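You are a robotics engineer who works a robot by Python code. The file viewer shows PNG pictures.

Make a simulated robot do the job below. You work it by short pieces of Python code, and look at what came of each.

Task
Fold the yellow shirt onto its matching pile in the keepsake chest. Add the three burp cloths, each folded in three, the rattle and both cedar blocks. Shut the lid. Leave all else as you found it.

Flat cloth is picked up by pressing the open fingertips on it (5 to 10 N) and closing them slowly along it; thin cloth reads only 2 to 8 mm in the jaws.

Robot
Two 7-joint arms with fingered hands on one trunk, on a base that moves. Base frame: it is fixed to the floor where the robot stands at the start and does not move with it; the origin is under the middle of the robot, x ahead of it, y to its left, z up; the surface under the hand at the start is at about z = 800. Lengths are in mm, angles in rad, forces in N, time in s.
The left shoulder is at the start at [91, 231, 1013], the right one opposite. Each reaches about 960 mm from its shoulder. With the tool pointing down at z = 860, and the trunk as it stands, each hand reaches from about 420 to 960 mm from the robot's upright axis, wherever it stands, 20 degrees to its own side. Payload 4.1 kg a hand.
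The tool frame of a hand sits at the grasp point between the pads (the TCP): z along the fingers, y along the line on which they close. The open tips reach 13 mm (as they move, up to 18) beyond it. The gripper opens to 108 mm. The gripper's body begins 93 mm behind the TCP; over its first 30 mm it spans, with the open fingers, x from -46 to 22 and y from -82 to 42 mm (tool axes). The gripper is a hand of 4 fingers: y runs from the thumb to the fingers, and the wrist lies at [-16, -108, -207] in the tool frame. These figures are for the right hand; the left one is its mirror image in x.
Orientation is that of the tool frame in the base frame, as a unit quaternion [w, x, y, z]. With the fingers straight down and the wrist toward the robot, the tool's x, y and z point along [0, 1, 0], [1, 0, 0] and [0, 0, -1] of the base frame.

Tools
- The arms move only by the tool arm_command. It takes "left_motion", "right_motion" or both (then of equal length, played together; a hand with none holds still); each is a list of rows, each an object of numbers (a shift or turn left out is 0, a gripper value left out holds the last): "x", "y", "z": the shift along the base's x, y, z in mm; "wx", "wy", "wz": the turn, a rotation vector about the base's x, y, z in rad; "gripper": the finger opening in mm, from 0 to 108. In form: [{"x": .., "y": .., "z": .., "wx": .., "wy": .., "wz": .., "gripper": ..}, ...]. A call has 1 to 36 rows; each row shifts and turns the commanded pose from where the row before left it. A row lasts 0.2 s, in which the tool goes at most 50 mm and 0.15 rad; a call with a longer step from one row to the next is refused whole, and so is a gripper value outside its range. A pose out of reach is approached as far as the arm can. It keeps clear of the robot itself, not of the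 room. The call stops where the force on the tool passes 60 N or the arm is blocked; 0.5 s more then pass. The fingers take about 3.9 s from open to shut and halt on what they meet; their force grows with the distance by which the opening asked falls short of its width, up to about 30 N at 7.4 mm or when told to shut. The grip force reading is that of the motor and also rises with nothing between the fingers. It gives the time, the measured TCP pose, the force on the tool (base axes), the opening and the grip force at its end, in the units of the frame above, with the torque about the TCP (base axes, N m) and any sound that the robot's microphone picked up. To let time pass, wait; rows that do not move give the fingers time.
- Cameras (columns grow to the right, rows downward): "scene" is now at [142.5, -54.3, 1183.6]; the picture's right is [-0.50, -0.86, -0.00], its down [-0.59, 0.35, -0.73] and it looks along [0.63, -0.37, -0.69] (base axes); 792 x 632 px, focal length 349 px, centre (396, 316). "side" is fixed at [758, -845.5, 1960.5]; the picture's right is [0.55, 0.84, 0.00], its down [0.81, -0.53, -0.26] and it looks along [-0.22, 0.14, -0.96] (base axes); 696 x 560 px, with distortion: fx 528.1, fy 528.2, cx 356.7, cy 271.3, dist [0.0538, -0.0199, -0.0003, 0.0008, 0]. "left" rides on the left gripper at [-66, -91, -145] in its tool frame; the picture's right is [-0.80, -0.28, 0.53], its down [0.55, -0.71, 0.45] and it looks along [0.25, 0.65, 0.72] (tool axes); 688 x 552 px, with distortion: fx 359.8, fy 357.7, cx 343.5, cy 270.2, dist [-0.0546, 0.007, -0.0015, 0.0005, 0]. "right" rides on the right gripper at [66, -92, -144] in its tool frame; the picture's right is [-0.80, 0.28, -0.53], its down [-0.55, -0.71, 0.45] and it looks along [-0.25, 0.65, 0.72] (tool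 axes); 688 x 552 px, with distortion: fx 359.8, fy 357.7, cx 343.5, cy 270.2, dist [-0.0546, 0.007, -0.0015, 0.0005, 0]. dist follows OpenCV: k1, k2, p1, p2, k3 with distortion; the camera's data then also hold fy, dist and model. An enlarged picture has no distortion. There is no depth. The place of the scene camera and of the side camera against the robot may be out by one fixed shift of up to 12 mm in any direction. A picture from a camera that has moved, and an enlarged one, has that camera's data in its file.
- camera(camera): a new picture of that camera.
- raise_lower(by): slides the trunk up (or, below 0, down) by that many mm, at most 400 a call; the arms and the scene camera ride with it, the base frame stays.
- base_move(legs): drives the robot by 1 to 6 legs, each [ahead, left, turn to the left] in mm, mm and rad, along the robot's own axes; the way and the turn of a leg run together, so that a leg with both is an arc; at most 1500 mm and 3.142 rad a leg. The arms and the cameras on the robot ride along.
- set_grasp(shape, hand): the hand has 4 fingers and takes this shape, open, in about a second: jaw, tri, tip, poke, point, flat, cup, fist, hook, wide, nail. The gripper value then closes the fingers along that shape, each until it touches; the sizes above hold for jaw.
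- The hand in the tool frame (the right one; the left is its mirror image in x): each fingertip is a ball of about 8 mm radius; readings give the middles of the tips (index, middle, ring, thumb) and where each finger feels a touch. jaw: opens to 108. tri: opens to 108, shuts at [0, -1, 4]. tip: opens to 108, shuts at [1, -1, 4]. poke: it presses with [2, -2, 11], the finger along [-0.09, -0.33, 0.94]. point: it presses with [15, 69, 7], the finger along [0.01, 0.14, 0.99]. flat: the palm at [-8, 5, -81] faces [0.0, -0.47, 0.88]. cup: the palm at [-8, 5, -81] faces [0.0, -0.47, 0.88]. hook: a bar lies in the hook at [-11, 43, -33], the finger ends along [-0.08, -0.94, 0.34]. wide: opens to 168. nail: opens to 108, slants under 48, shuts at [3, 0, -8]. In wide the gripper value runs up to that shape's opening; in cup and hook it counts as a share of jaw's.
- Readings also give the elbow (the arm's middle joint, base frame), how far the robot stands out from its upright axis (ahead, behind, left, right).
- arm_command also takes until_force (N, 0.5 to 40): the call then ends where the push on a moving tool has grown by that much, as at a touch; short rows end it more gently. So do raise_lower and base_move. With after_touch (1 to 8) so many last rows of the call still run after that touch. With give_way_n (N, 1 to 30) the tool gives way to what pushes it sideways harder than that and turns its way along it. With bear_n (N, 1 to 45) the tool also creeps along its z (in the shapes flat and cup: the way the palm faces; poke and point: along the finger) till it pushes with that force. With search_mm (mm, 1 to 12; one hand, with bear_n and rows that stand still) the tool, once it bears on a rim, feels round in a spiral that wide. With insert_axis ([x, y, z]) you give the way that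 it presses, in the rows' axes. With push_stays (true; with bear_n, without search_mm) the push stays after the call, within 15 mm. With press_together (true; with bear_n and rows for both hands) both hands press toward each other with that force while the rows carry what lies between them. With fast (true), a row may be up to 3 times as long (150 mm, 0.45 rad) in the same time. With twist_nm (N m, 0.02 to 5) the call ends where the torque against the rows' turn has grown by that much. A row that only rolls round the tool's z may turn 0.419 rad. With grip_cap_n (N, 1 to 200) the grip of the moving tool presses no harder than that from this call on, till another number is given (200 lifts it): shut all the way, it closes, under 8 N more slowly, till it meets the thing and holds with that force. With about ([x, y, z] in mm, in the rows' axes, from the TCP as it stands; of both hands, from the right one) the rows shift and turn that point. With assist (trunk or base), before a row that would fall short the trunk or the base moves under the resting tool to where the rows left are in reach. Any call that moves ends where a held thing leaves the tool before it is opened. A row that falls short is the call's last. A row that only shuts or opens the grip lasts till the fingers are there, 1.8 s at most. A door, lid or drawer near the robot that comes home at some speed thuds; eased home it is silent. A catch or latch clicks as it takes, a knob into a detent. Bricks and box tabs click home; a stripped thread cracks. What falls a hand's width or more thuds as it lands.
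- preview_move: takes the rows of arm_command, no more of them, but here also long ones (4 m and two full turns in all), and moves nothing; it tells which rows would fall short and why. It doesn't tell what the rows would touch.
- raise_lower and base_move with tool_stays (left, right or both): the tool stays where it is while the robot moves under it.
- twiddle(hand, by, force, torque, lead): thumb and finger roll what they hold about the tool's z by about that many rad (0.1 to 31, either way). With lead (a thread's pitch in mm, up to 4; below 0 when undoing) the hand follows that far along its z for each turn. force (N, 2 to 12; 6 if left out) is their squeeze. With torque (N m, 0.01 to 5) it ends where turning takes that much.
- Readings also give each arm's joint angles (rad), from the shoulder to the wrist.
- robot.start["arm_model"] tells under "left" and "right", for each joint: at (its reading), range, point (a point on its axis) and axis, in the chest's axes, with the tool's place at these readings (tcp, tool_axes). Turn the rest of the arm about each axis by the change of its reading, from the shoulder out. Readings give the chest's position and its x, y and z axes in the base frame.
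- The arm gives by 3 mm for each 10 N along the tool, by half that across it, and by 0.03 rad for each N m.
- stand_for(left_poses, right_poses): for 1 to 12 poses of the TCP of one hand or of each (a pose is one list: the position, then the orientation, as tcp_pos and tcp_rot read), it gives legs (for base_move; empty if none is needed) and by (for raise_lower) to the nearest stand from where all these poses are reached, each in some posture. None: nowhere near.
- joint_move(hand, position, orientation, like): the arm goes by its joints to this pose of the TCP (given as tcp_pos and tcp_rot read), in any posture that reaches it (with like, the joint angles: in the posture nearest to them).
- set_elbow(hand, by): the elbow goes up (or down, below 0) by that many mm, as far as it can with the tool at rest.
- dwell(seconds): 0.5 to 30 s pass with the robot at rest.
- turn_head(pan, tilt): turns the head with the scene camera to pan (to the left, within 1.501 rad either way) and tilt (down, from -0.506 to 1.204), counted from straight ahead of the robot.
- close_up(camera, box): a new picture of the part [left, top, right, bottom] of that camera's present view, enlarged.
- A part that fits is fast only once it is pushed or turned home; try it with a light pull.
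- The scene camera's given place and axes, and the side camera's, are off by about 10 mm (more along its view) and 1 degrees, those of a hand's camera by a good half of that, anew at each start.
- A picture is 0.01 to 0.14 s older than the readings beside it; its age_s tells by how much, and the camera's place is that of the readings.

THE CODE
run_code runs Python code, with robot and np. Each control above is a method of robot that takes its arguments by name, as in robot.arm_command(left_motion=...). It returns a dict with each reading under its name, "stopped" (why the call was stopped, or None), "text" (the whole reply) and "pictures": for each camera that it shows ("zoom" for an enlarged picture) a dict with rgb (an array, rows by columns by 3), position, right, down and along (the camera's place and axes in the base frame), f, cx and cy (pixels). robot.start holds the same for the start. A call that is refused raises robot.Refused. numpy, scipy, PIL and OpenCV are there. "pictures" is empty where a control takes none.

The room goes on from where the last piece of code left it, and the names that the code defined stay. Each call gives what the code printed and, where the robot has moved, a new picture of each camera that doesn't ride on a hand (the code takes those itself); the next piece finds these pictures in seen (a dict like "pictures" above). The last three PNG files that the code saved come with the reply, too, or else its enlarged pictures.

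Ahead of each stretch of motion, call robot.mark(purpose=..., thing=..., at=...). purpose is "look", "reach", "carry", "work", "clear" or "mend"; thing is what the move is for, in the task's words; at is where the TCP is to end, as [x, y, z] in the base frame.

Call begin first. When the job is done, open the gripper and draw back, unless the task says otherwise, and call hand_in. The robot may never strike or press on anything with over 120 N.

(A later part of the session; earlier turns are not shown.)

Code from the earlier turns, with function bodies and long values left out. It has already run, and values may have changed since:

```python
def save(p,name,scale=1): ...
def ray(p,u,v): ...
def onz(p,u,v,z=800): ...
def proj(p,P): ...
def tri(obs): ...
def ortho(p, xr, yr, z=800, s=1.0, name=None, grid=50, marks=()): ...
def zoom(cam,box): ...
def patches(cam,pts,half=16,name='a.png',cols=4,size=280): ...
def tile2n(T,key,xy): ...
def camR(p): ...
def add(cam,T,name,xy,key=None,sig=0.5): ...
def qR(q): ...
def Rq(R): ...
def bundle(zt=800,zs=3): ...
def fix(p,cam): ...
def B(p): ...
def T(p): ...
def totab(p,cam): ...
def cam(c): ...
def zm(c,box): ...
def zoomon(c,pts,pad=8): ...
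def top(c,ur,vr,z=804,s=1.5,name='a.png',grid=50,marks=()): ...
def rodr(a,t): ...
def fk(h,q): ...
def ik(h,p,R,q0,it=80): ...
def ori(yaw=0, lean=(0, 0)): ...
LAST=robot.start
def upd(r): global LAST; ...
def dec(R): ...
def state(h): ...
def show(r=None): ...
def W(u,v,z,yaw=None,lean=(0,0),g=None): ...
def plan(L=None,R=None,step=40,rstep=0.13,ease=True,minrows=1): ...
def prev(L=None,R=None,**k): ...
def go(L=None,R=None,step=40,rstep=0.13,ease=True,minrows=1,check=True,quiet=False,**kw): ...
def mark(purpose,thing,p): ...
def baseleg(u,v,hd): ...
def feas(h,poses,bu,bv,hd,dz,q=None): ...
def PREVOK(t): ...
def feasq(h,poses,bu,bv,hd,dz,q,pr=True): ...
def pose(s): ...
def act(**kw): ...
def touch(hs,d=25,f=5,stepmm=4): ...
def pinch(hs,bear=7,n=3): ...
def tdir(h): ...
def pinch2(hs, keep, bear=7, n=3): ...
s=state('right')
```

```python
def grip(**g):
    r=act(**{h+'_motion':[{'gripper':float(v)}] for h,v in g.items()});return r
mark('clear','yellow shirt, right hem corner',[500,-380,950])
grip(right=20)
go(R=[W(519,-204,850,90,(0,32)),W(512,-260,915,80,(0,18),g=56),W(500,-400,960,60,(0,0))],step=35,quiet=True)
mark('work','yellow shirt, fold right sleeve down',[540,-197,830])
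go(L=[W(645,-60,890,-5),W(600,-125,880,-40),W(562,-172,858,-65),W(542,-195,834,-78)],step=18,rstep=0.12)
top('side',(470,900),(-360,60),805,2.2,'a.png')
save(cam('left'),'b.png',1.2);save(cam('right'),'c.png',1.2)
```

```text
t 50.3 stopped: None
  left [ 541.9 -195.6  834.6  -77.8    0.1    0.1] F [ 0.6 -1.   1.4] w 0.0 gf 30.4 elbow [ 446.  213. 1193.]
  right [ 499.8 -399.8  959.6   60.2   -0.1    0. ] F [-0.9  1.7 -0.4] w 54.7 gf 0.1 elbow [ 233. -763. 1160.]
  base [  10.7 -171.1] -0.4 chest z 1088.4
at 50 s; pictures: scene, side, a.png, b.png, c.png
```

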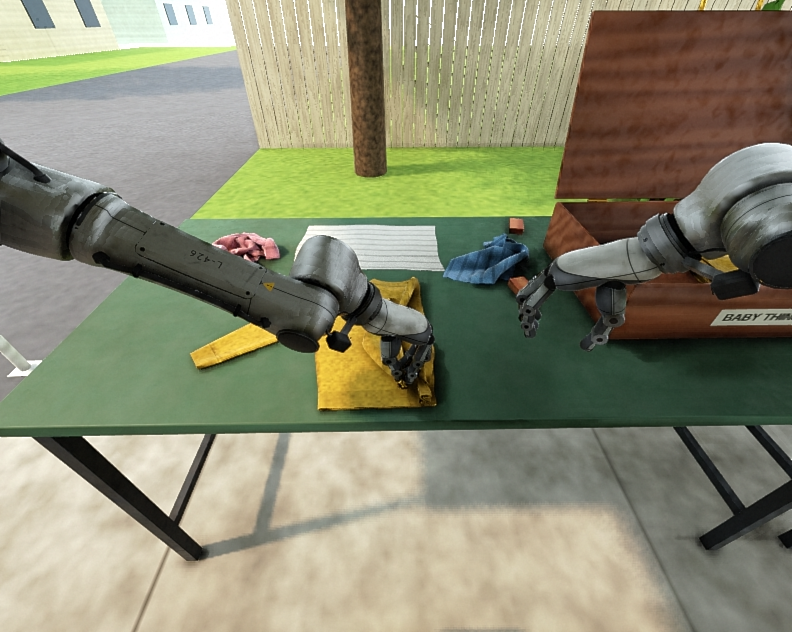

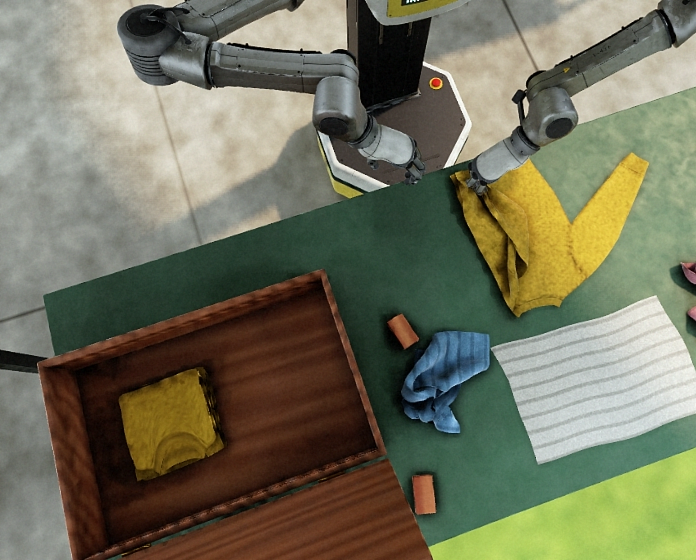

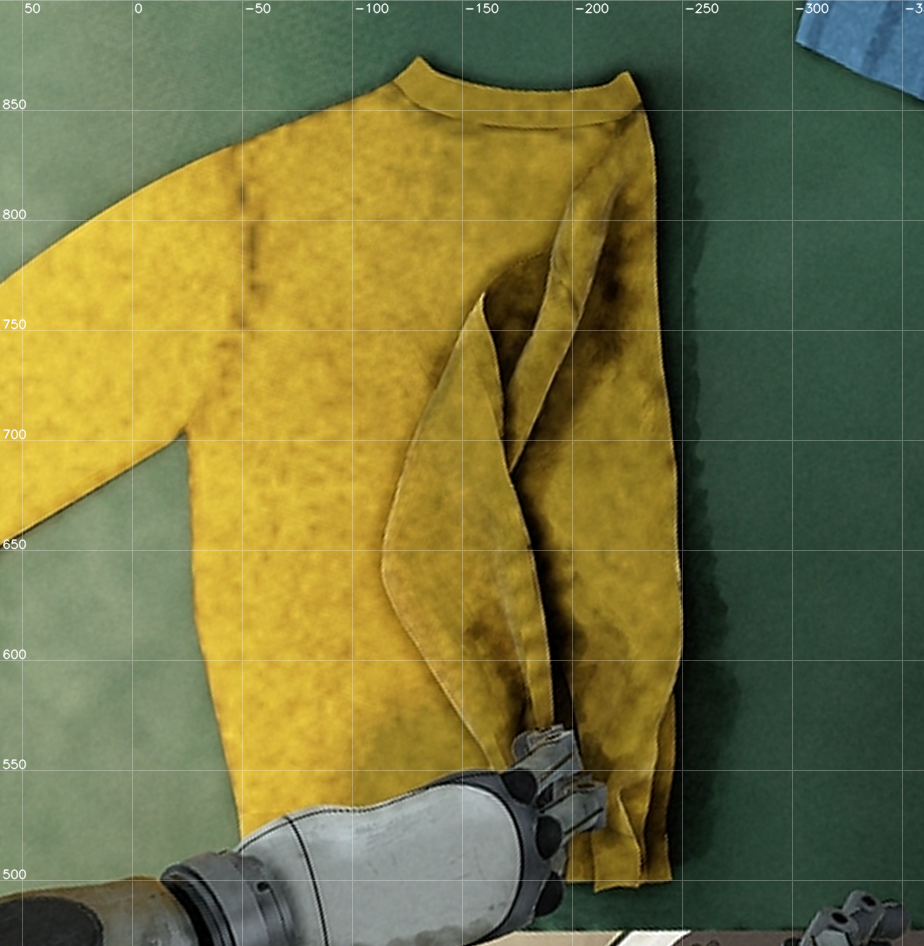

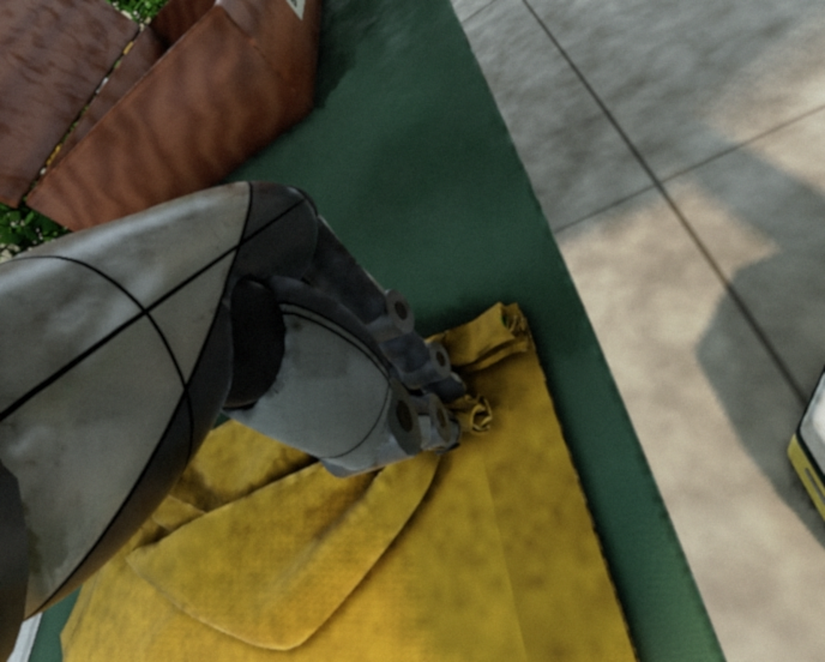

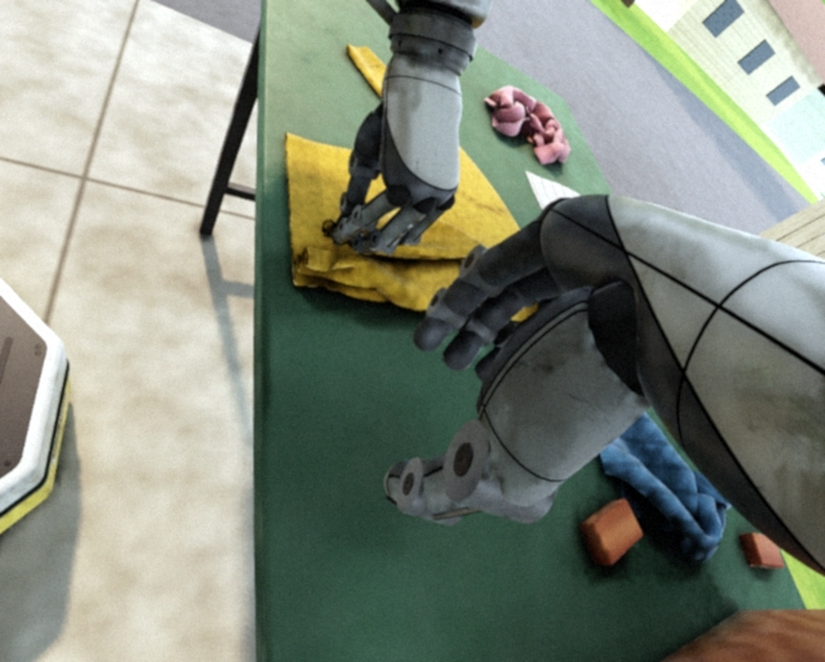

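```python
mark('clear','yellow shirt, right cuff',[460,340,1010])
go(L=[W(540,-194,827,-78)],quiet=True)
grip(left=30)
go(L=[W(538,-190,870,-78),W(510,-20,950,-65,g=42),W(465,330,1000,-35)],step=45,quiet=True)
show()
top('side',(470,900),(-280,260),805,2.2,'a.png')
save(zoomon('scene',[[490,-270,800],[900,-20,800],[490,-20,800],[900,-270,800]],10),'b.png',1.2)
```

```text
t 56.7 stopped: None
  left [466.  329.4 999.8 -35.1  -0.2   0. ] F [-0.5 -1.3  1.2] w 41.0 gf 0.0 elbow [  41.  431. 1193.]
  right [ 499.8 -398.3  959.9   60.2   -0.1    0. ] F [-2.1  1.1 -1.2] w 54.7 gf 0.0 elbow [ 234. -763. 1160.]
  base [  10.7 -171.1] -0.4 chest z 1089.3
at 57 s; pictures: scene, side, a.png, b.png
```

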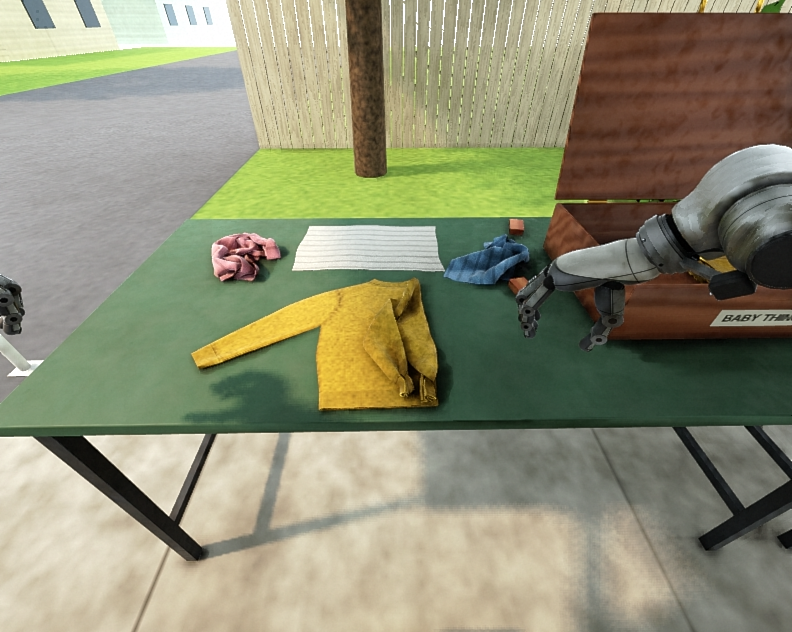

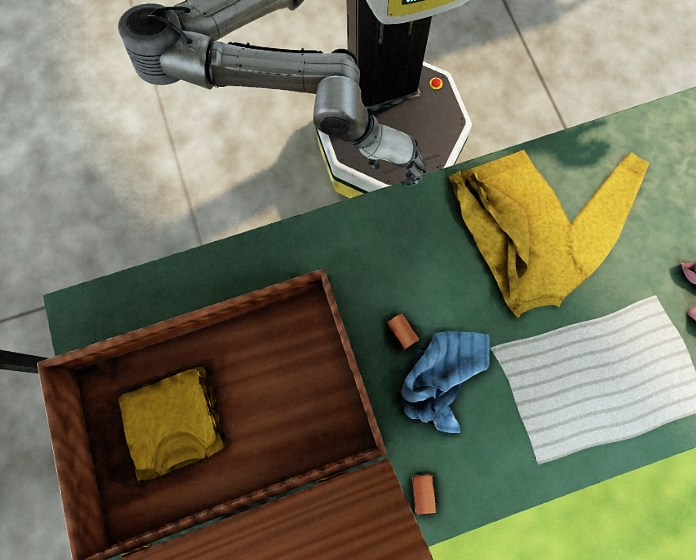

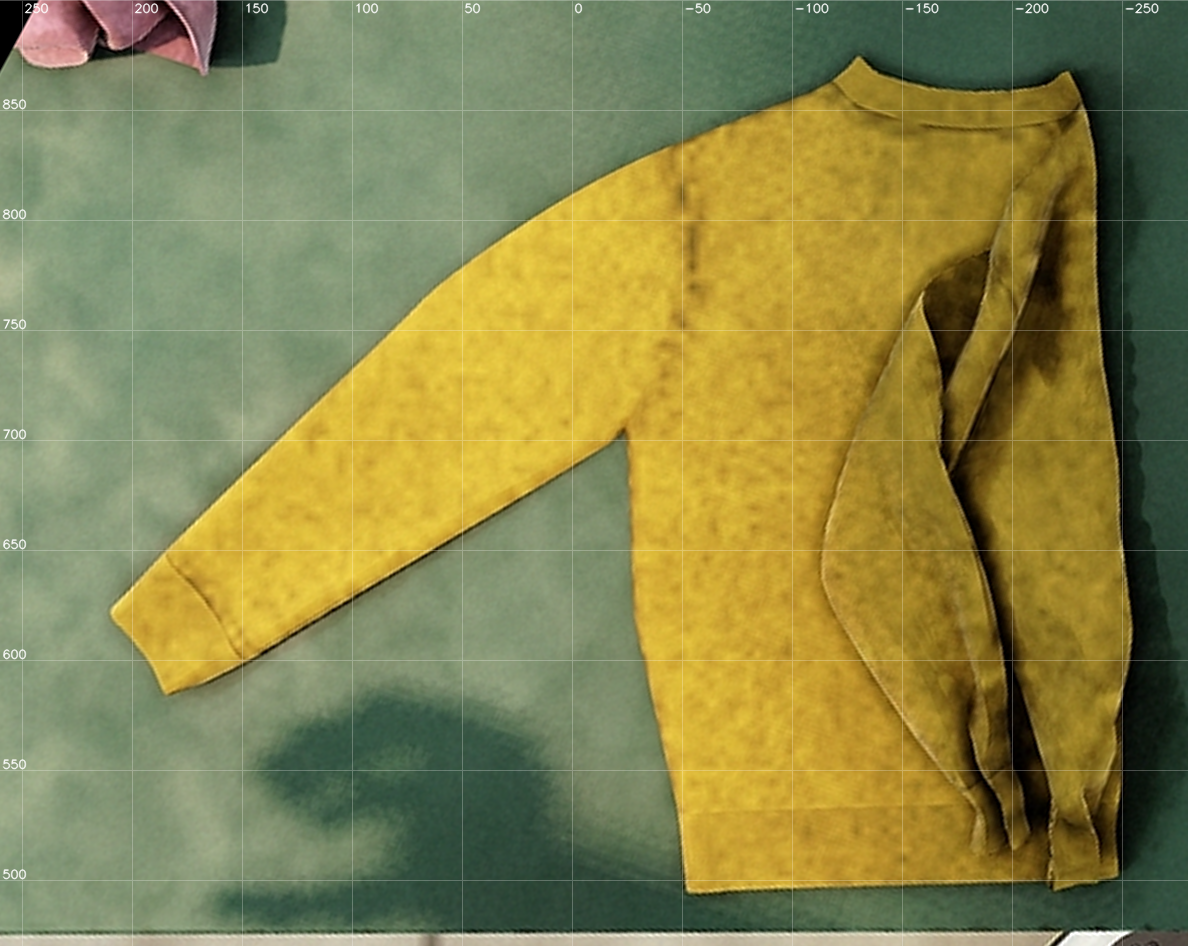

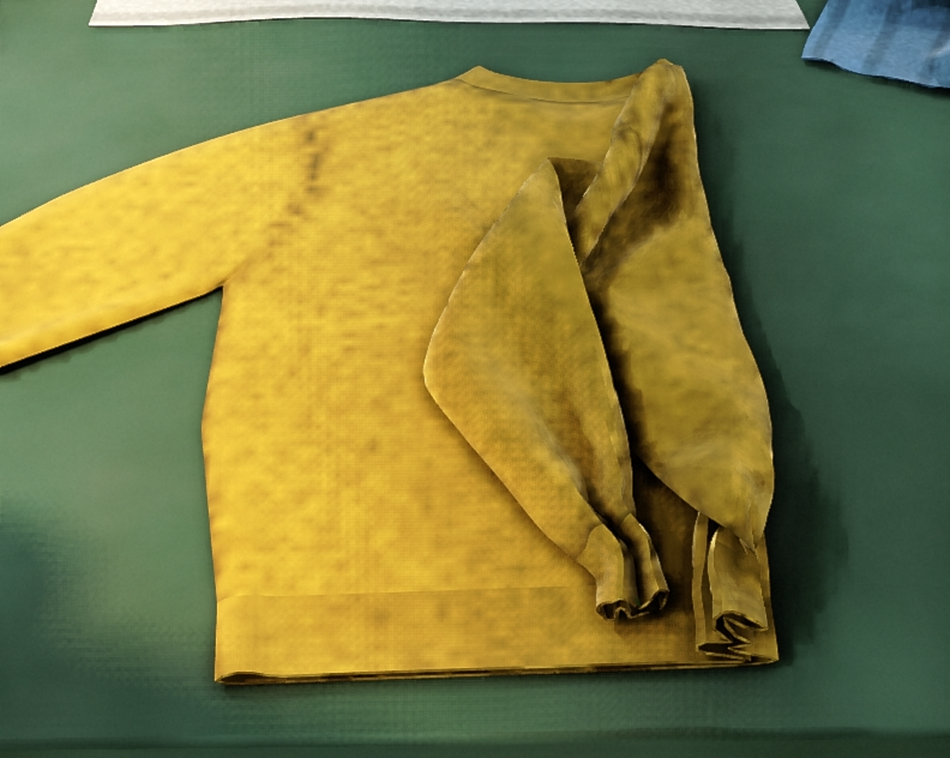

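```python
mark('reach','yellow shirt, left cuff',[617,178,814])
go(R=[W(560,-100,960,48),W(612,150,900,38),W(617,178,826,36)],step=45,quiet=True)
touch(['right'],20)
pinch2(['right'],{'right':0.0},bear=7,n=2)
save(cam('right'),'a.png')
```

```text
t 62.5 stopped: stopped in row 5 (right hand): the force on the tool changed by as much as was asked; the commanded pose now lies on the row's line, as far along as the tool got
  left [465.9 330.  999.5 -35.1  -0.1   0.1] F [-0.5 -1.4  0.5] w 41.0 gf 0.0 elbow [  41.  431. 1192.]
  right [617.9 177.1 813.4  36.1  -0.2   0.2] F [-0.3  0.5 -0.9] w 55.8 gf 0.0 elbow [ 441. -226. 1089.]
  base [  10.7 -171.1] -0.4 chest z 1088.6
  ! right_touch: [-, -, -, [0.4, -41.4, 13.2]]
t 68.8 stopped: None
  left [465.5 329.8 999.9 -35.1  -0.2   0. ] F [ 0.5 -1.1  0.4] w 41.0 gf 0.0 elbow [  41.  431. 1192.]
  right [617.9 176.2 814.3  36.2  -0.3   0.2] F [-2.2 -1.4  7.1] w 0.0 gf 29.9 elbow [ 441. -226. 1089.]
  base [  10.7 -171.1] -0.4 chest z 1088.6
  ! right_touch: [-, [-8.9, -0.5, 13.8], -, [3.6, -16.1, 14.8]]
right [[9.4, 1.8, 4.1], [-11.3, 2.2, 5.6], [-26.4, 0.2, 0.1], [-0.1, -10.8, 5.9]] [None, [-8.9, -0.5, 13.8], None, [3.6, -16.1, 14.8]]
at 69 s; pictures: scene, side, a.png
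```

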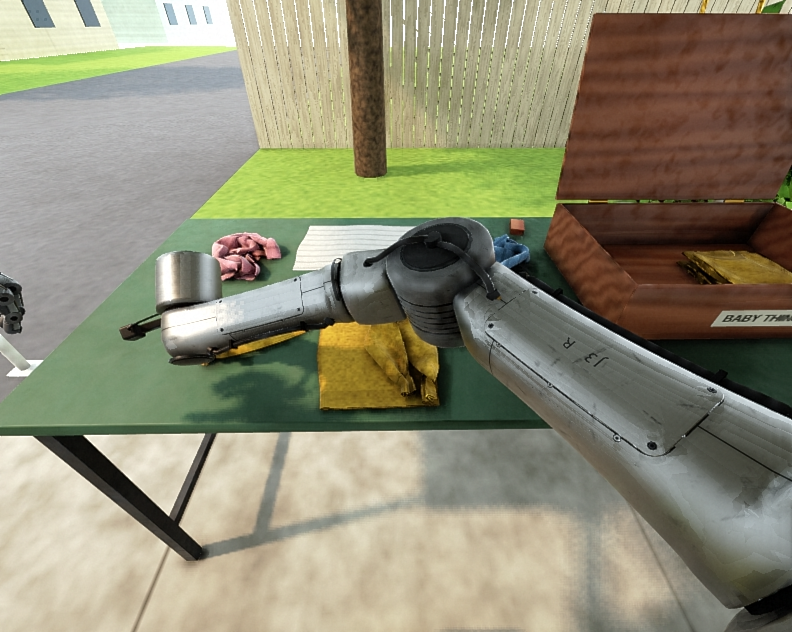

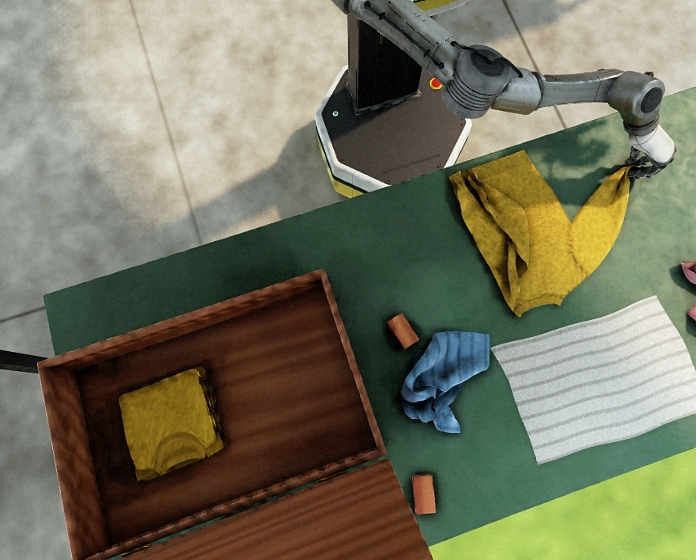

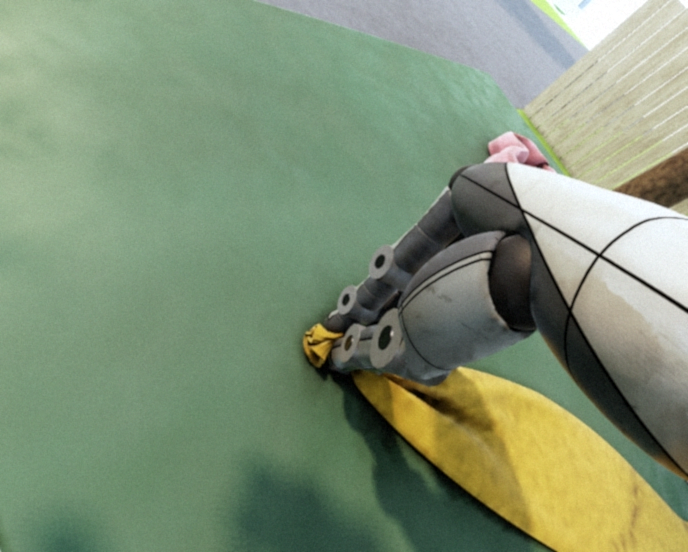

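```python
mark('work','yellow shirt, fold left side in',[672,-190,915])
go(R=[W(620,160,852,34),W(632,80,910,24,(0,-6)),W(652,-50,940,6,(0,-12)),W(672,-190,915,-12,(0,-15))],
   L=[W(467,325,998,-38),W(478,290,980,-48),W(495,200,940,-66),W(510,50,885,-85)],step=28)
top('side',(470,900),(-360,60),805,2.2,'a.png')
save(cam('left'),'b.png',1.2);save(cam('right'),'c.png',1.2)
```

```text
t 73.0 stopped: None
  left [509.7  50.7 885.1 -85.1   0.    0. ] F [ 0.7 -0.4  0.4] w 41.0 gf 0.1 elbow [ 290.  360. 1261.]
  right [ 671.8 -189.8  912.4  -12.3   -0.   -14.8] F [-1.7  1.3  0.3] w 0.0 gf 30.5 elbow [ 450. -560. 1153.]
  base [  10.7 -171.1] -0.4 chest z 1087.8
at 73 s; pictures: scene, side, a.png, b.png, c.png
```

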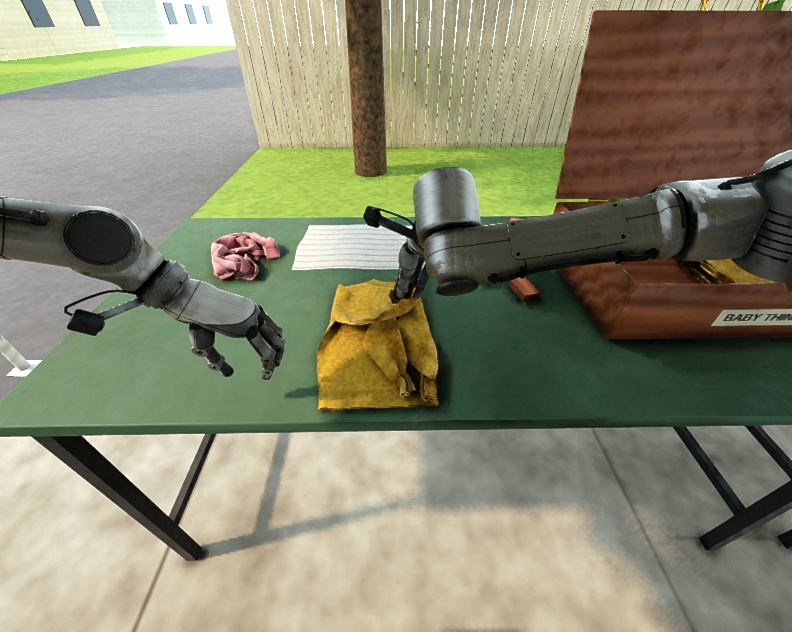

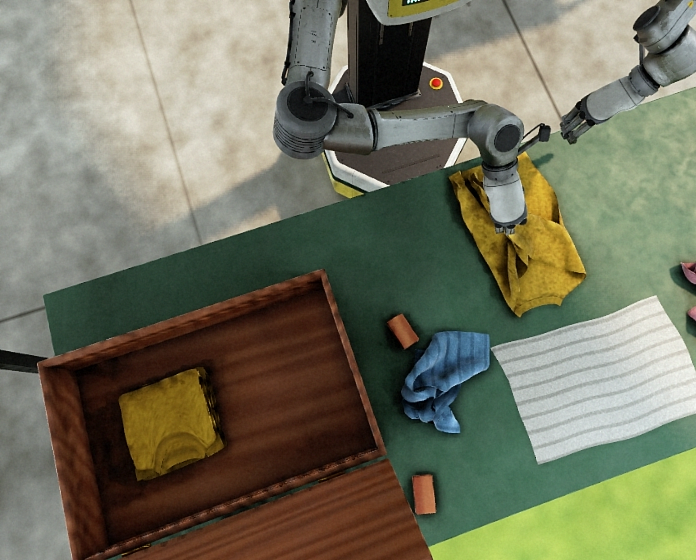

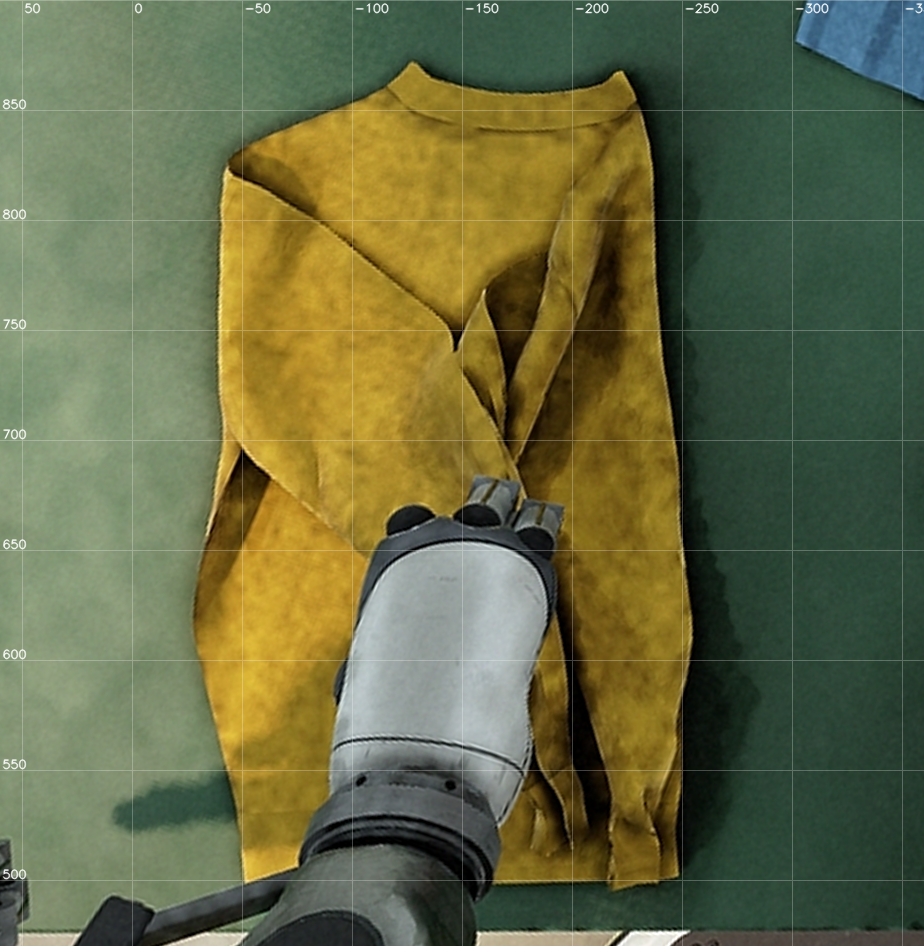

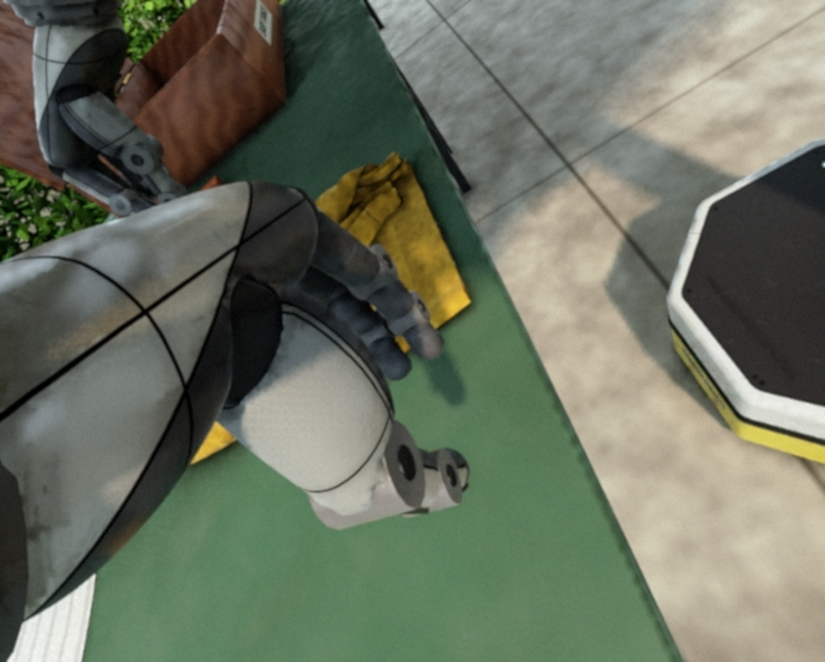

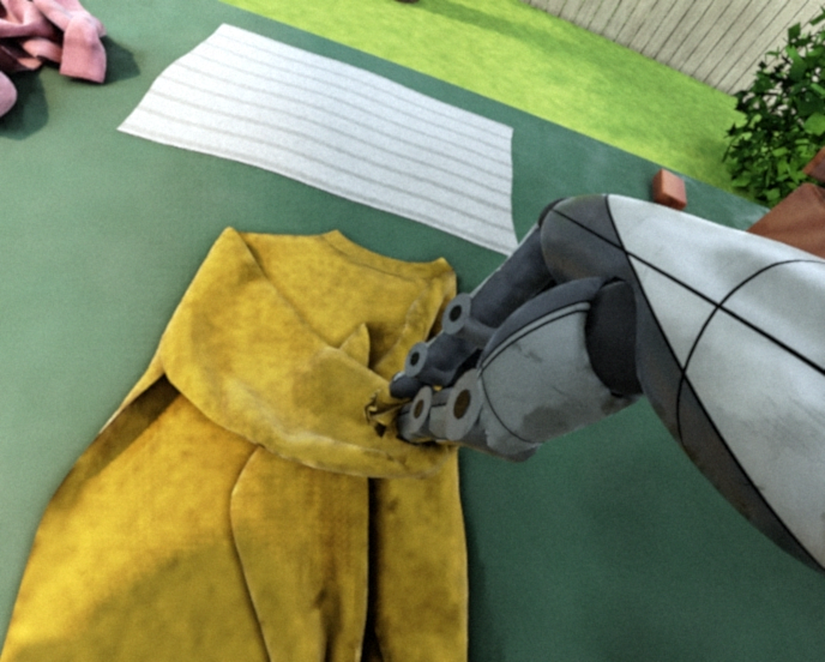

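```python
mark('reach','yellow shirt, left hem corner',[517,-92,814])
go(L=[W(515,-45,850,-89,(0,1)),W(517,-74,826,-90,(0,2),g=38)],step=25,quiet=True)
touch(['left'],20)
pinch2(['left'],{'left':0.95},bear=8,n=2)
save(zm('left',[208,230,458,430]),'a.png')
top('side',(470,900),(-360,60),805,2.0,'b.png')
```

```text
t 76.8 stopped: stopped in row 5 (left hand): the force on the tool changed by as much as was asked; the commanded pose now lies on the row's line, as far along as the tool got
  left [517.8 -74.8 814.8 -89.9   0.2   2. ] F [ 0.6 -0.3  0.3] w 38.6 gf 0.1 elbow [ 400.  259. 1251.]
  right [ 671.9 -190.2  912.3  -12.2   -0.   -14.8] F [-1.7  0.6  1.4] w 0.0 gf 29.2 elbow [ 450. -560. 1154.]
  base [  10.7 -171.1] -0.4 chest z 1089.0
t 79.6 stopped: None
  left [518.2 -93.2 814.8 -89.9   0.1   2. ] F [2.5 1.3 6.5] w 0.0 gf 30.2 elbow [ 410.  238. 1259.]
  right [ 671.9 -190.2  912.3  -12.2   -0.   -14.8] F [-0.8  0.3  1.8] w 0.0 gf 29.7 elbow [ 450. -560. 1154.]
  base [  10.7 -171.1] -0.4 chest z 1089.0
left [[-8.3, 3.7, 4.7], [12.7, -0.1, 3.6], [27.6, -1.5, 0.2], [-0.8, -6.9, 3.4]] None
at 80 s; pictures: scene, side, a.png, b.png
```

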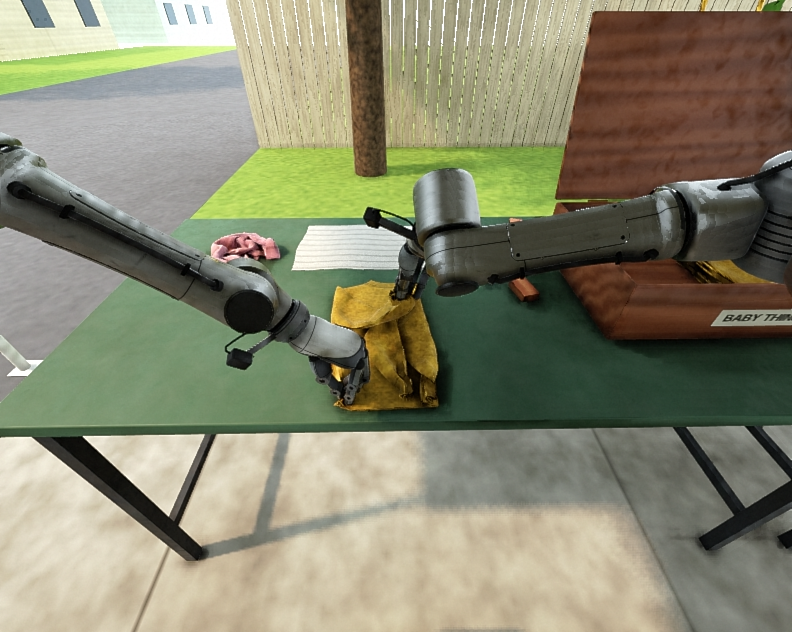

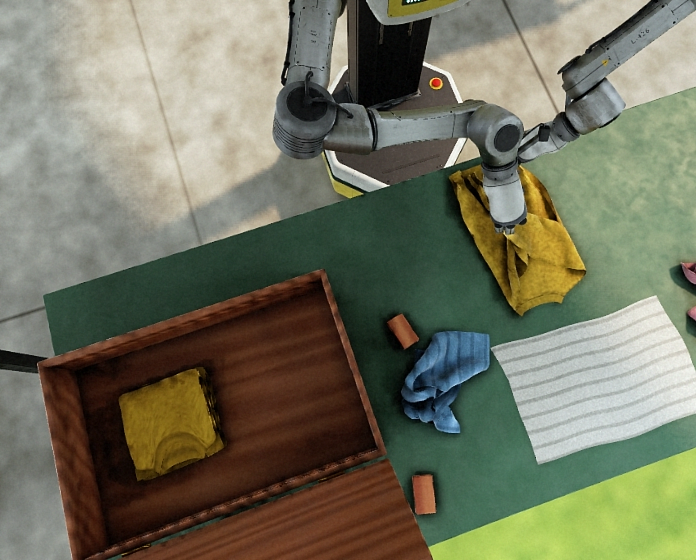

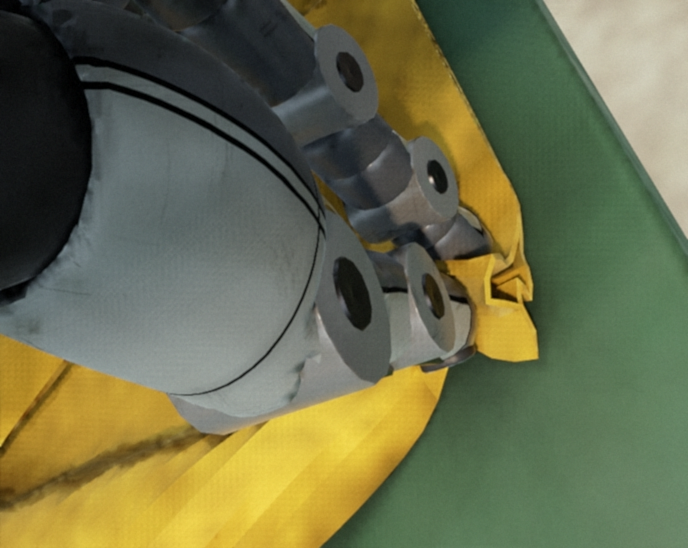

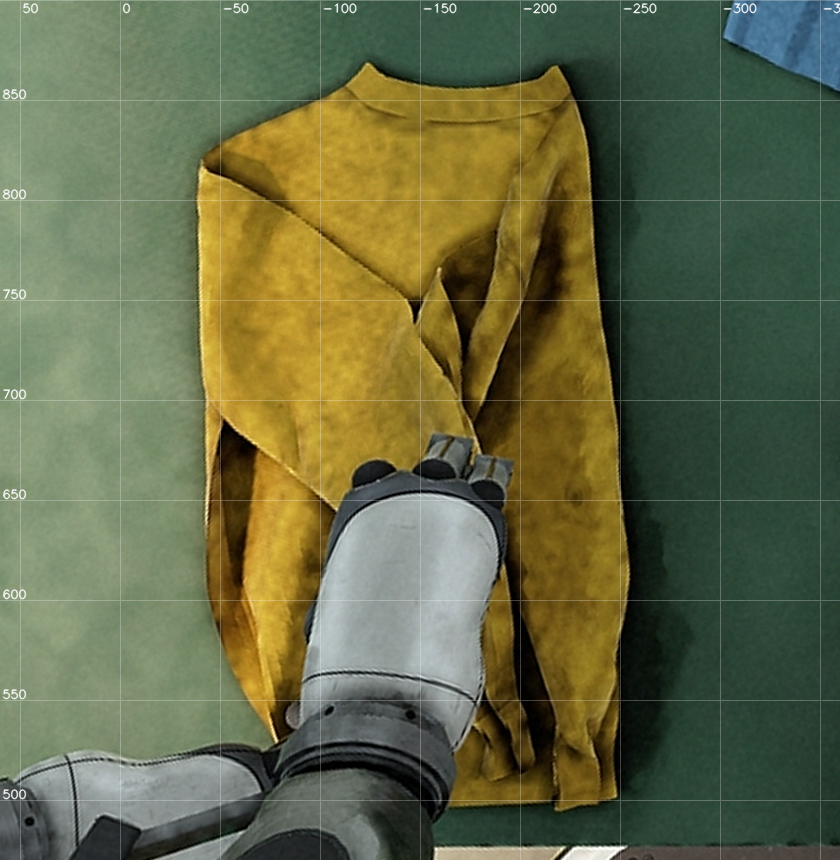

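```python
mark('work','yellow shirt, fold left side in',[668,-270,893])
go(R=[W(671,-225,910,-18,(0,-15)),W(669,-250,902,-22,(0,-15)),W(667,-270,895,-25,(0,-15))],L=[W(518,-95,830,-90,(0,-6)),W(518,-106,836,-90,(0,-18)),W(518,-118,830,-90,(0,-30))],step=12,rstep=0.08)
print(LAST['left_fingertips'])
top('side',(470,900),(-360,60),805,2.0,'a.png')
save(cam('left'),'b.png',1.2);save(cam('right'),'c.png',1.2)
```

```text
t 83.6 stopped: None
  left [ 517.2 -117.8  826.6  -90.3   -0.1  -30. ] F [ 0.2 -0.3  0.9] w 0.0 gf 30.2 elbow [ 413.   34. 1343.]
  right [ 666.7 -268.6  895.6  -25.2   -0.2  -15.1] F [-1.6 -0.5 -0.5] w 0.0 gf 30.1 elbow [ 427. -606. 1151.]
  base [  10.7 -171.1] -0.4 chest z 1089.6
[[-11.2, 5.3, 5.1], [10.4, 2.6, 4.9], [27.0, 0.0, 0.0], [-2.2, -4.8, 2.4]]
at 84 s; pictures: scene, side, a.png, b.png, c.png
```

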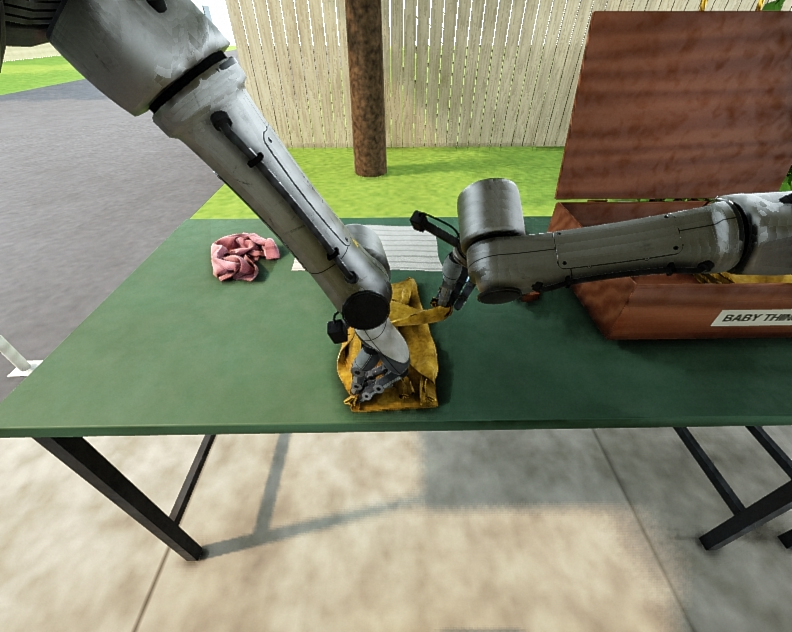

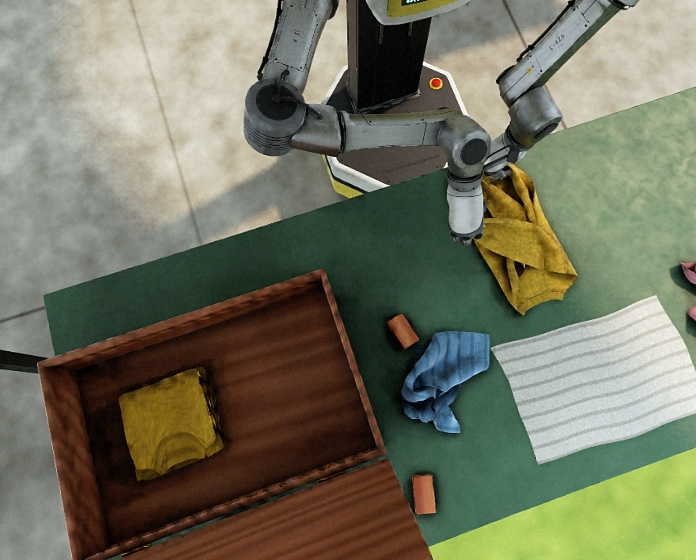

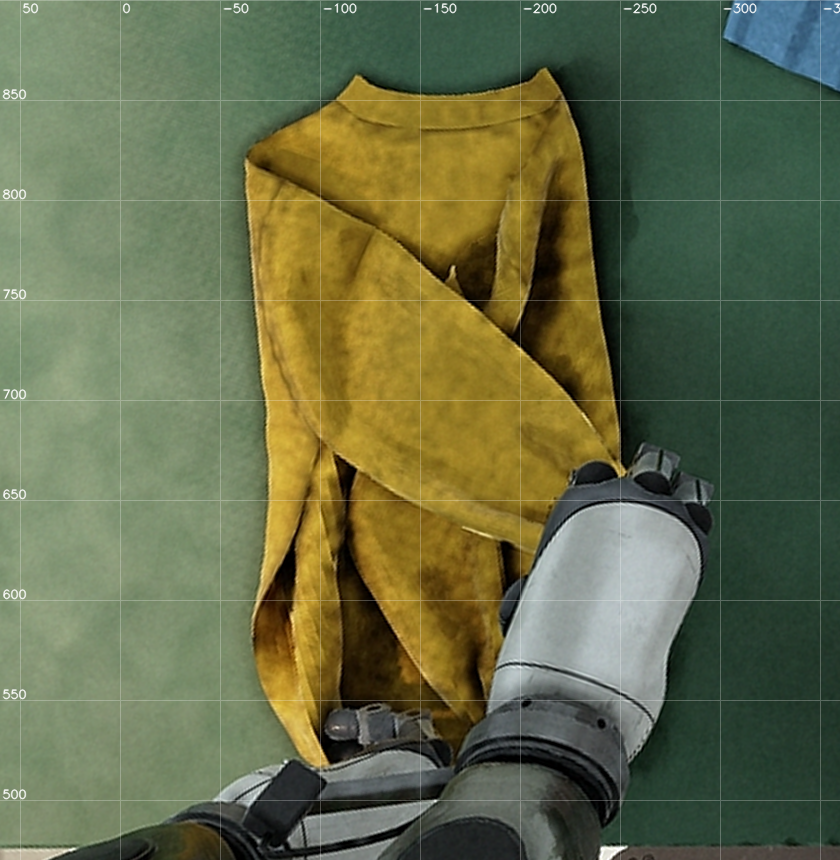

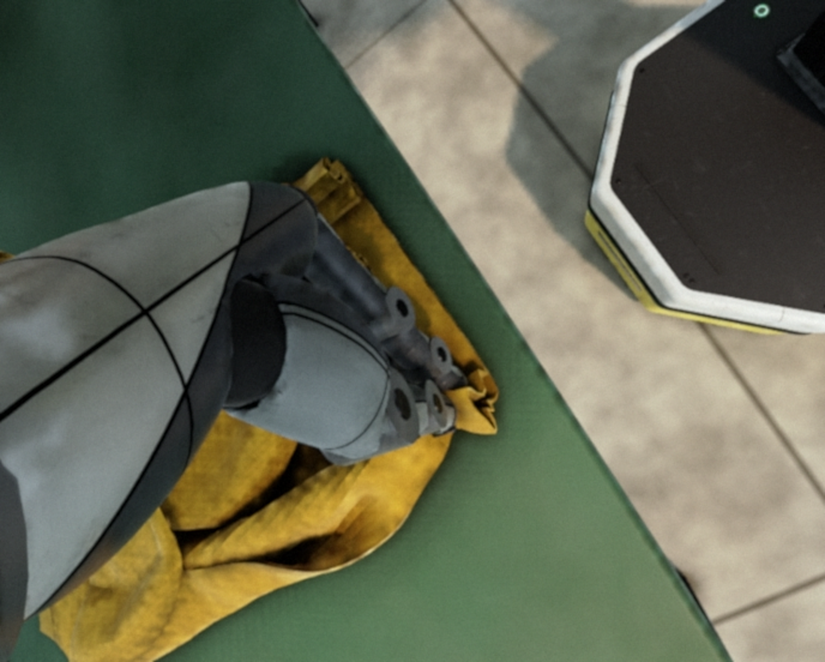

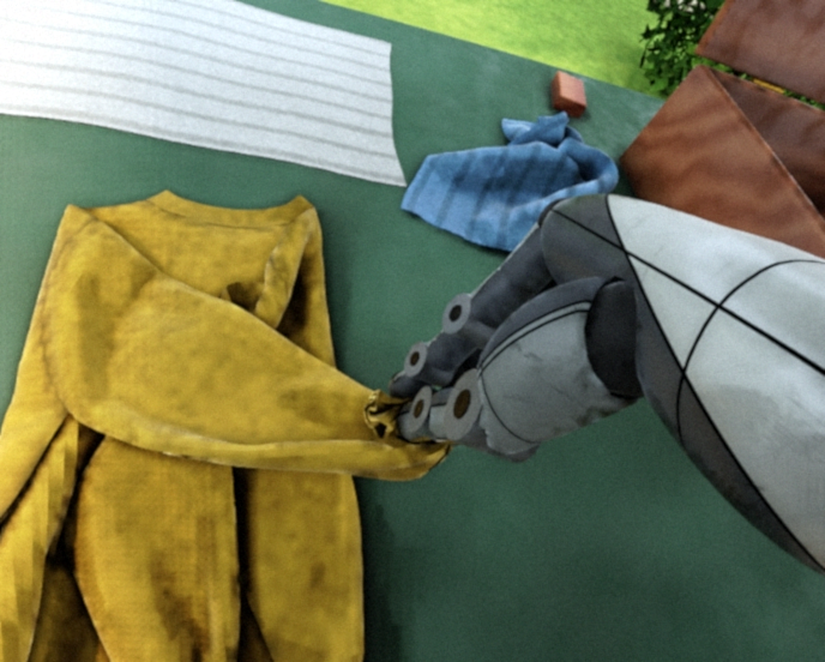

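```python
go(R=[W(662,-288,890,-25,(0,-15))],L=[W(518,-119,825,-90,(0,-30))],step=12,quiet=True)
mark('clear','yellow shirt, left hem corner',[520,90,950])
grip(left=20)
go(L=[W(518,-128,850,-90,(0,-30)),W(516,-70,915,-80,(0,-15),g=70),W(540,90,960,-60,(0,0))],step=35,quiet=True)
mark('work','yellow shirt, fold left sleeve down',[538,-148,832])
go(R=[W(648,-262,897,-8,(0,-10)),W(602,-205,888,32,(0,-3)),W(562,-168,862,62,(0,0)),W(538,-148,834,80)],step=18,rstep=0.13)
top('side',(470,900),(-360,60),805,2.0,'a.png')
save(cam('left'),'b.png',1.2);save(cam('right'),'c.png',1.2)
```

```text
t 94.1 stopped: None
  left [539.8  91.8 959.3 -59.6   0.   -0.1] F [ 0.9 -1.   0.4] w 68.6 gf 0.1 elbow [ 232.  368. 1305.]
  right [ 537.3 -148.9  833.3   79.9   -0.1    0.2] F [-1.5 -1.1 -1.2] w 0.0 gf 30.2 elbow [ 445. -560. 1185.]
  base [  10.7 -171.1] -0.4 chest z 1089.2
at 94 s; pictures: scene, side, a.png, b.png, c.png
```

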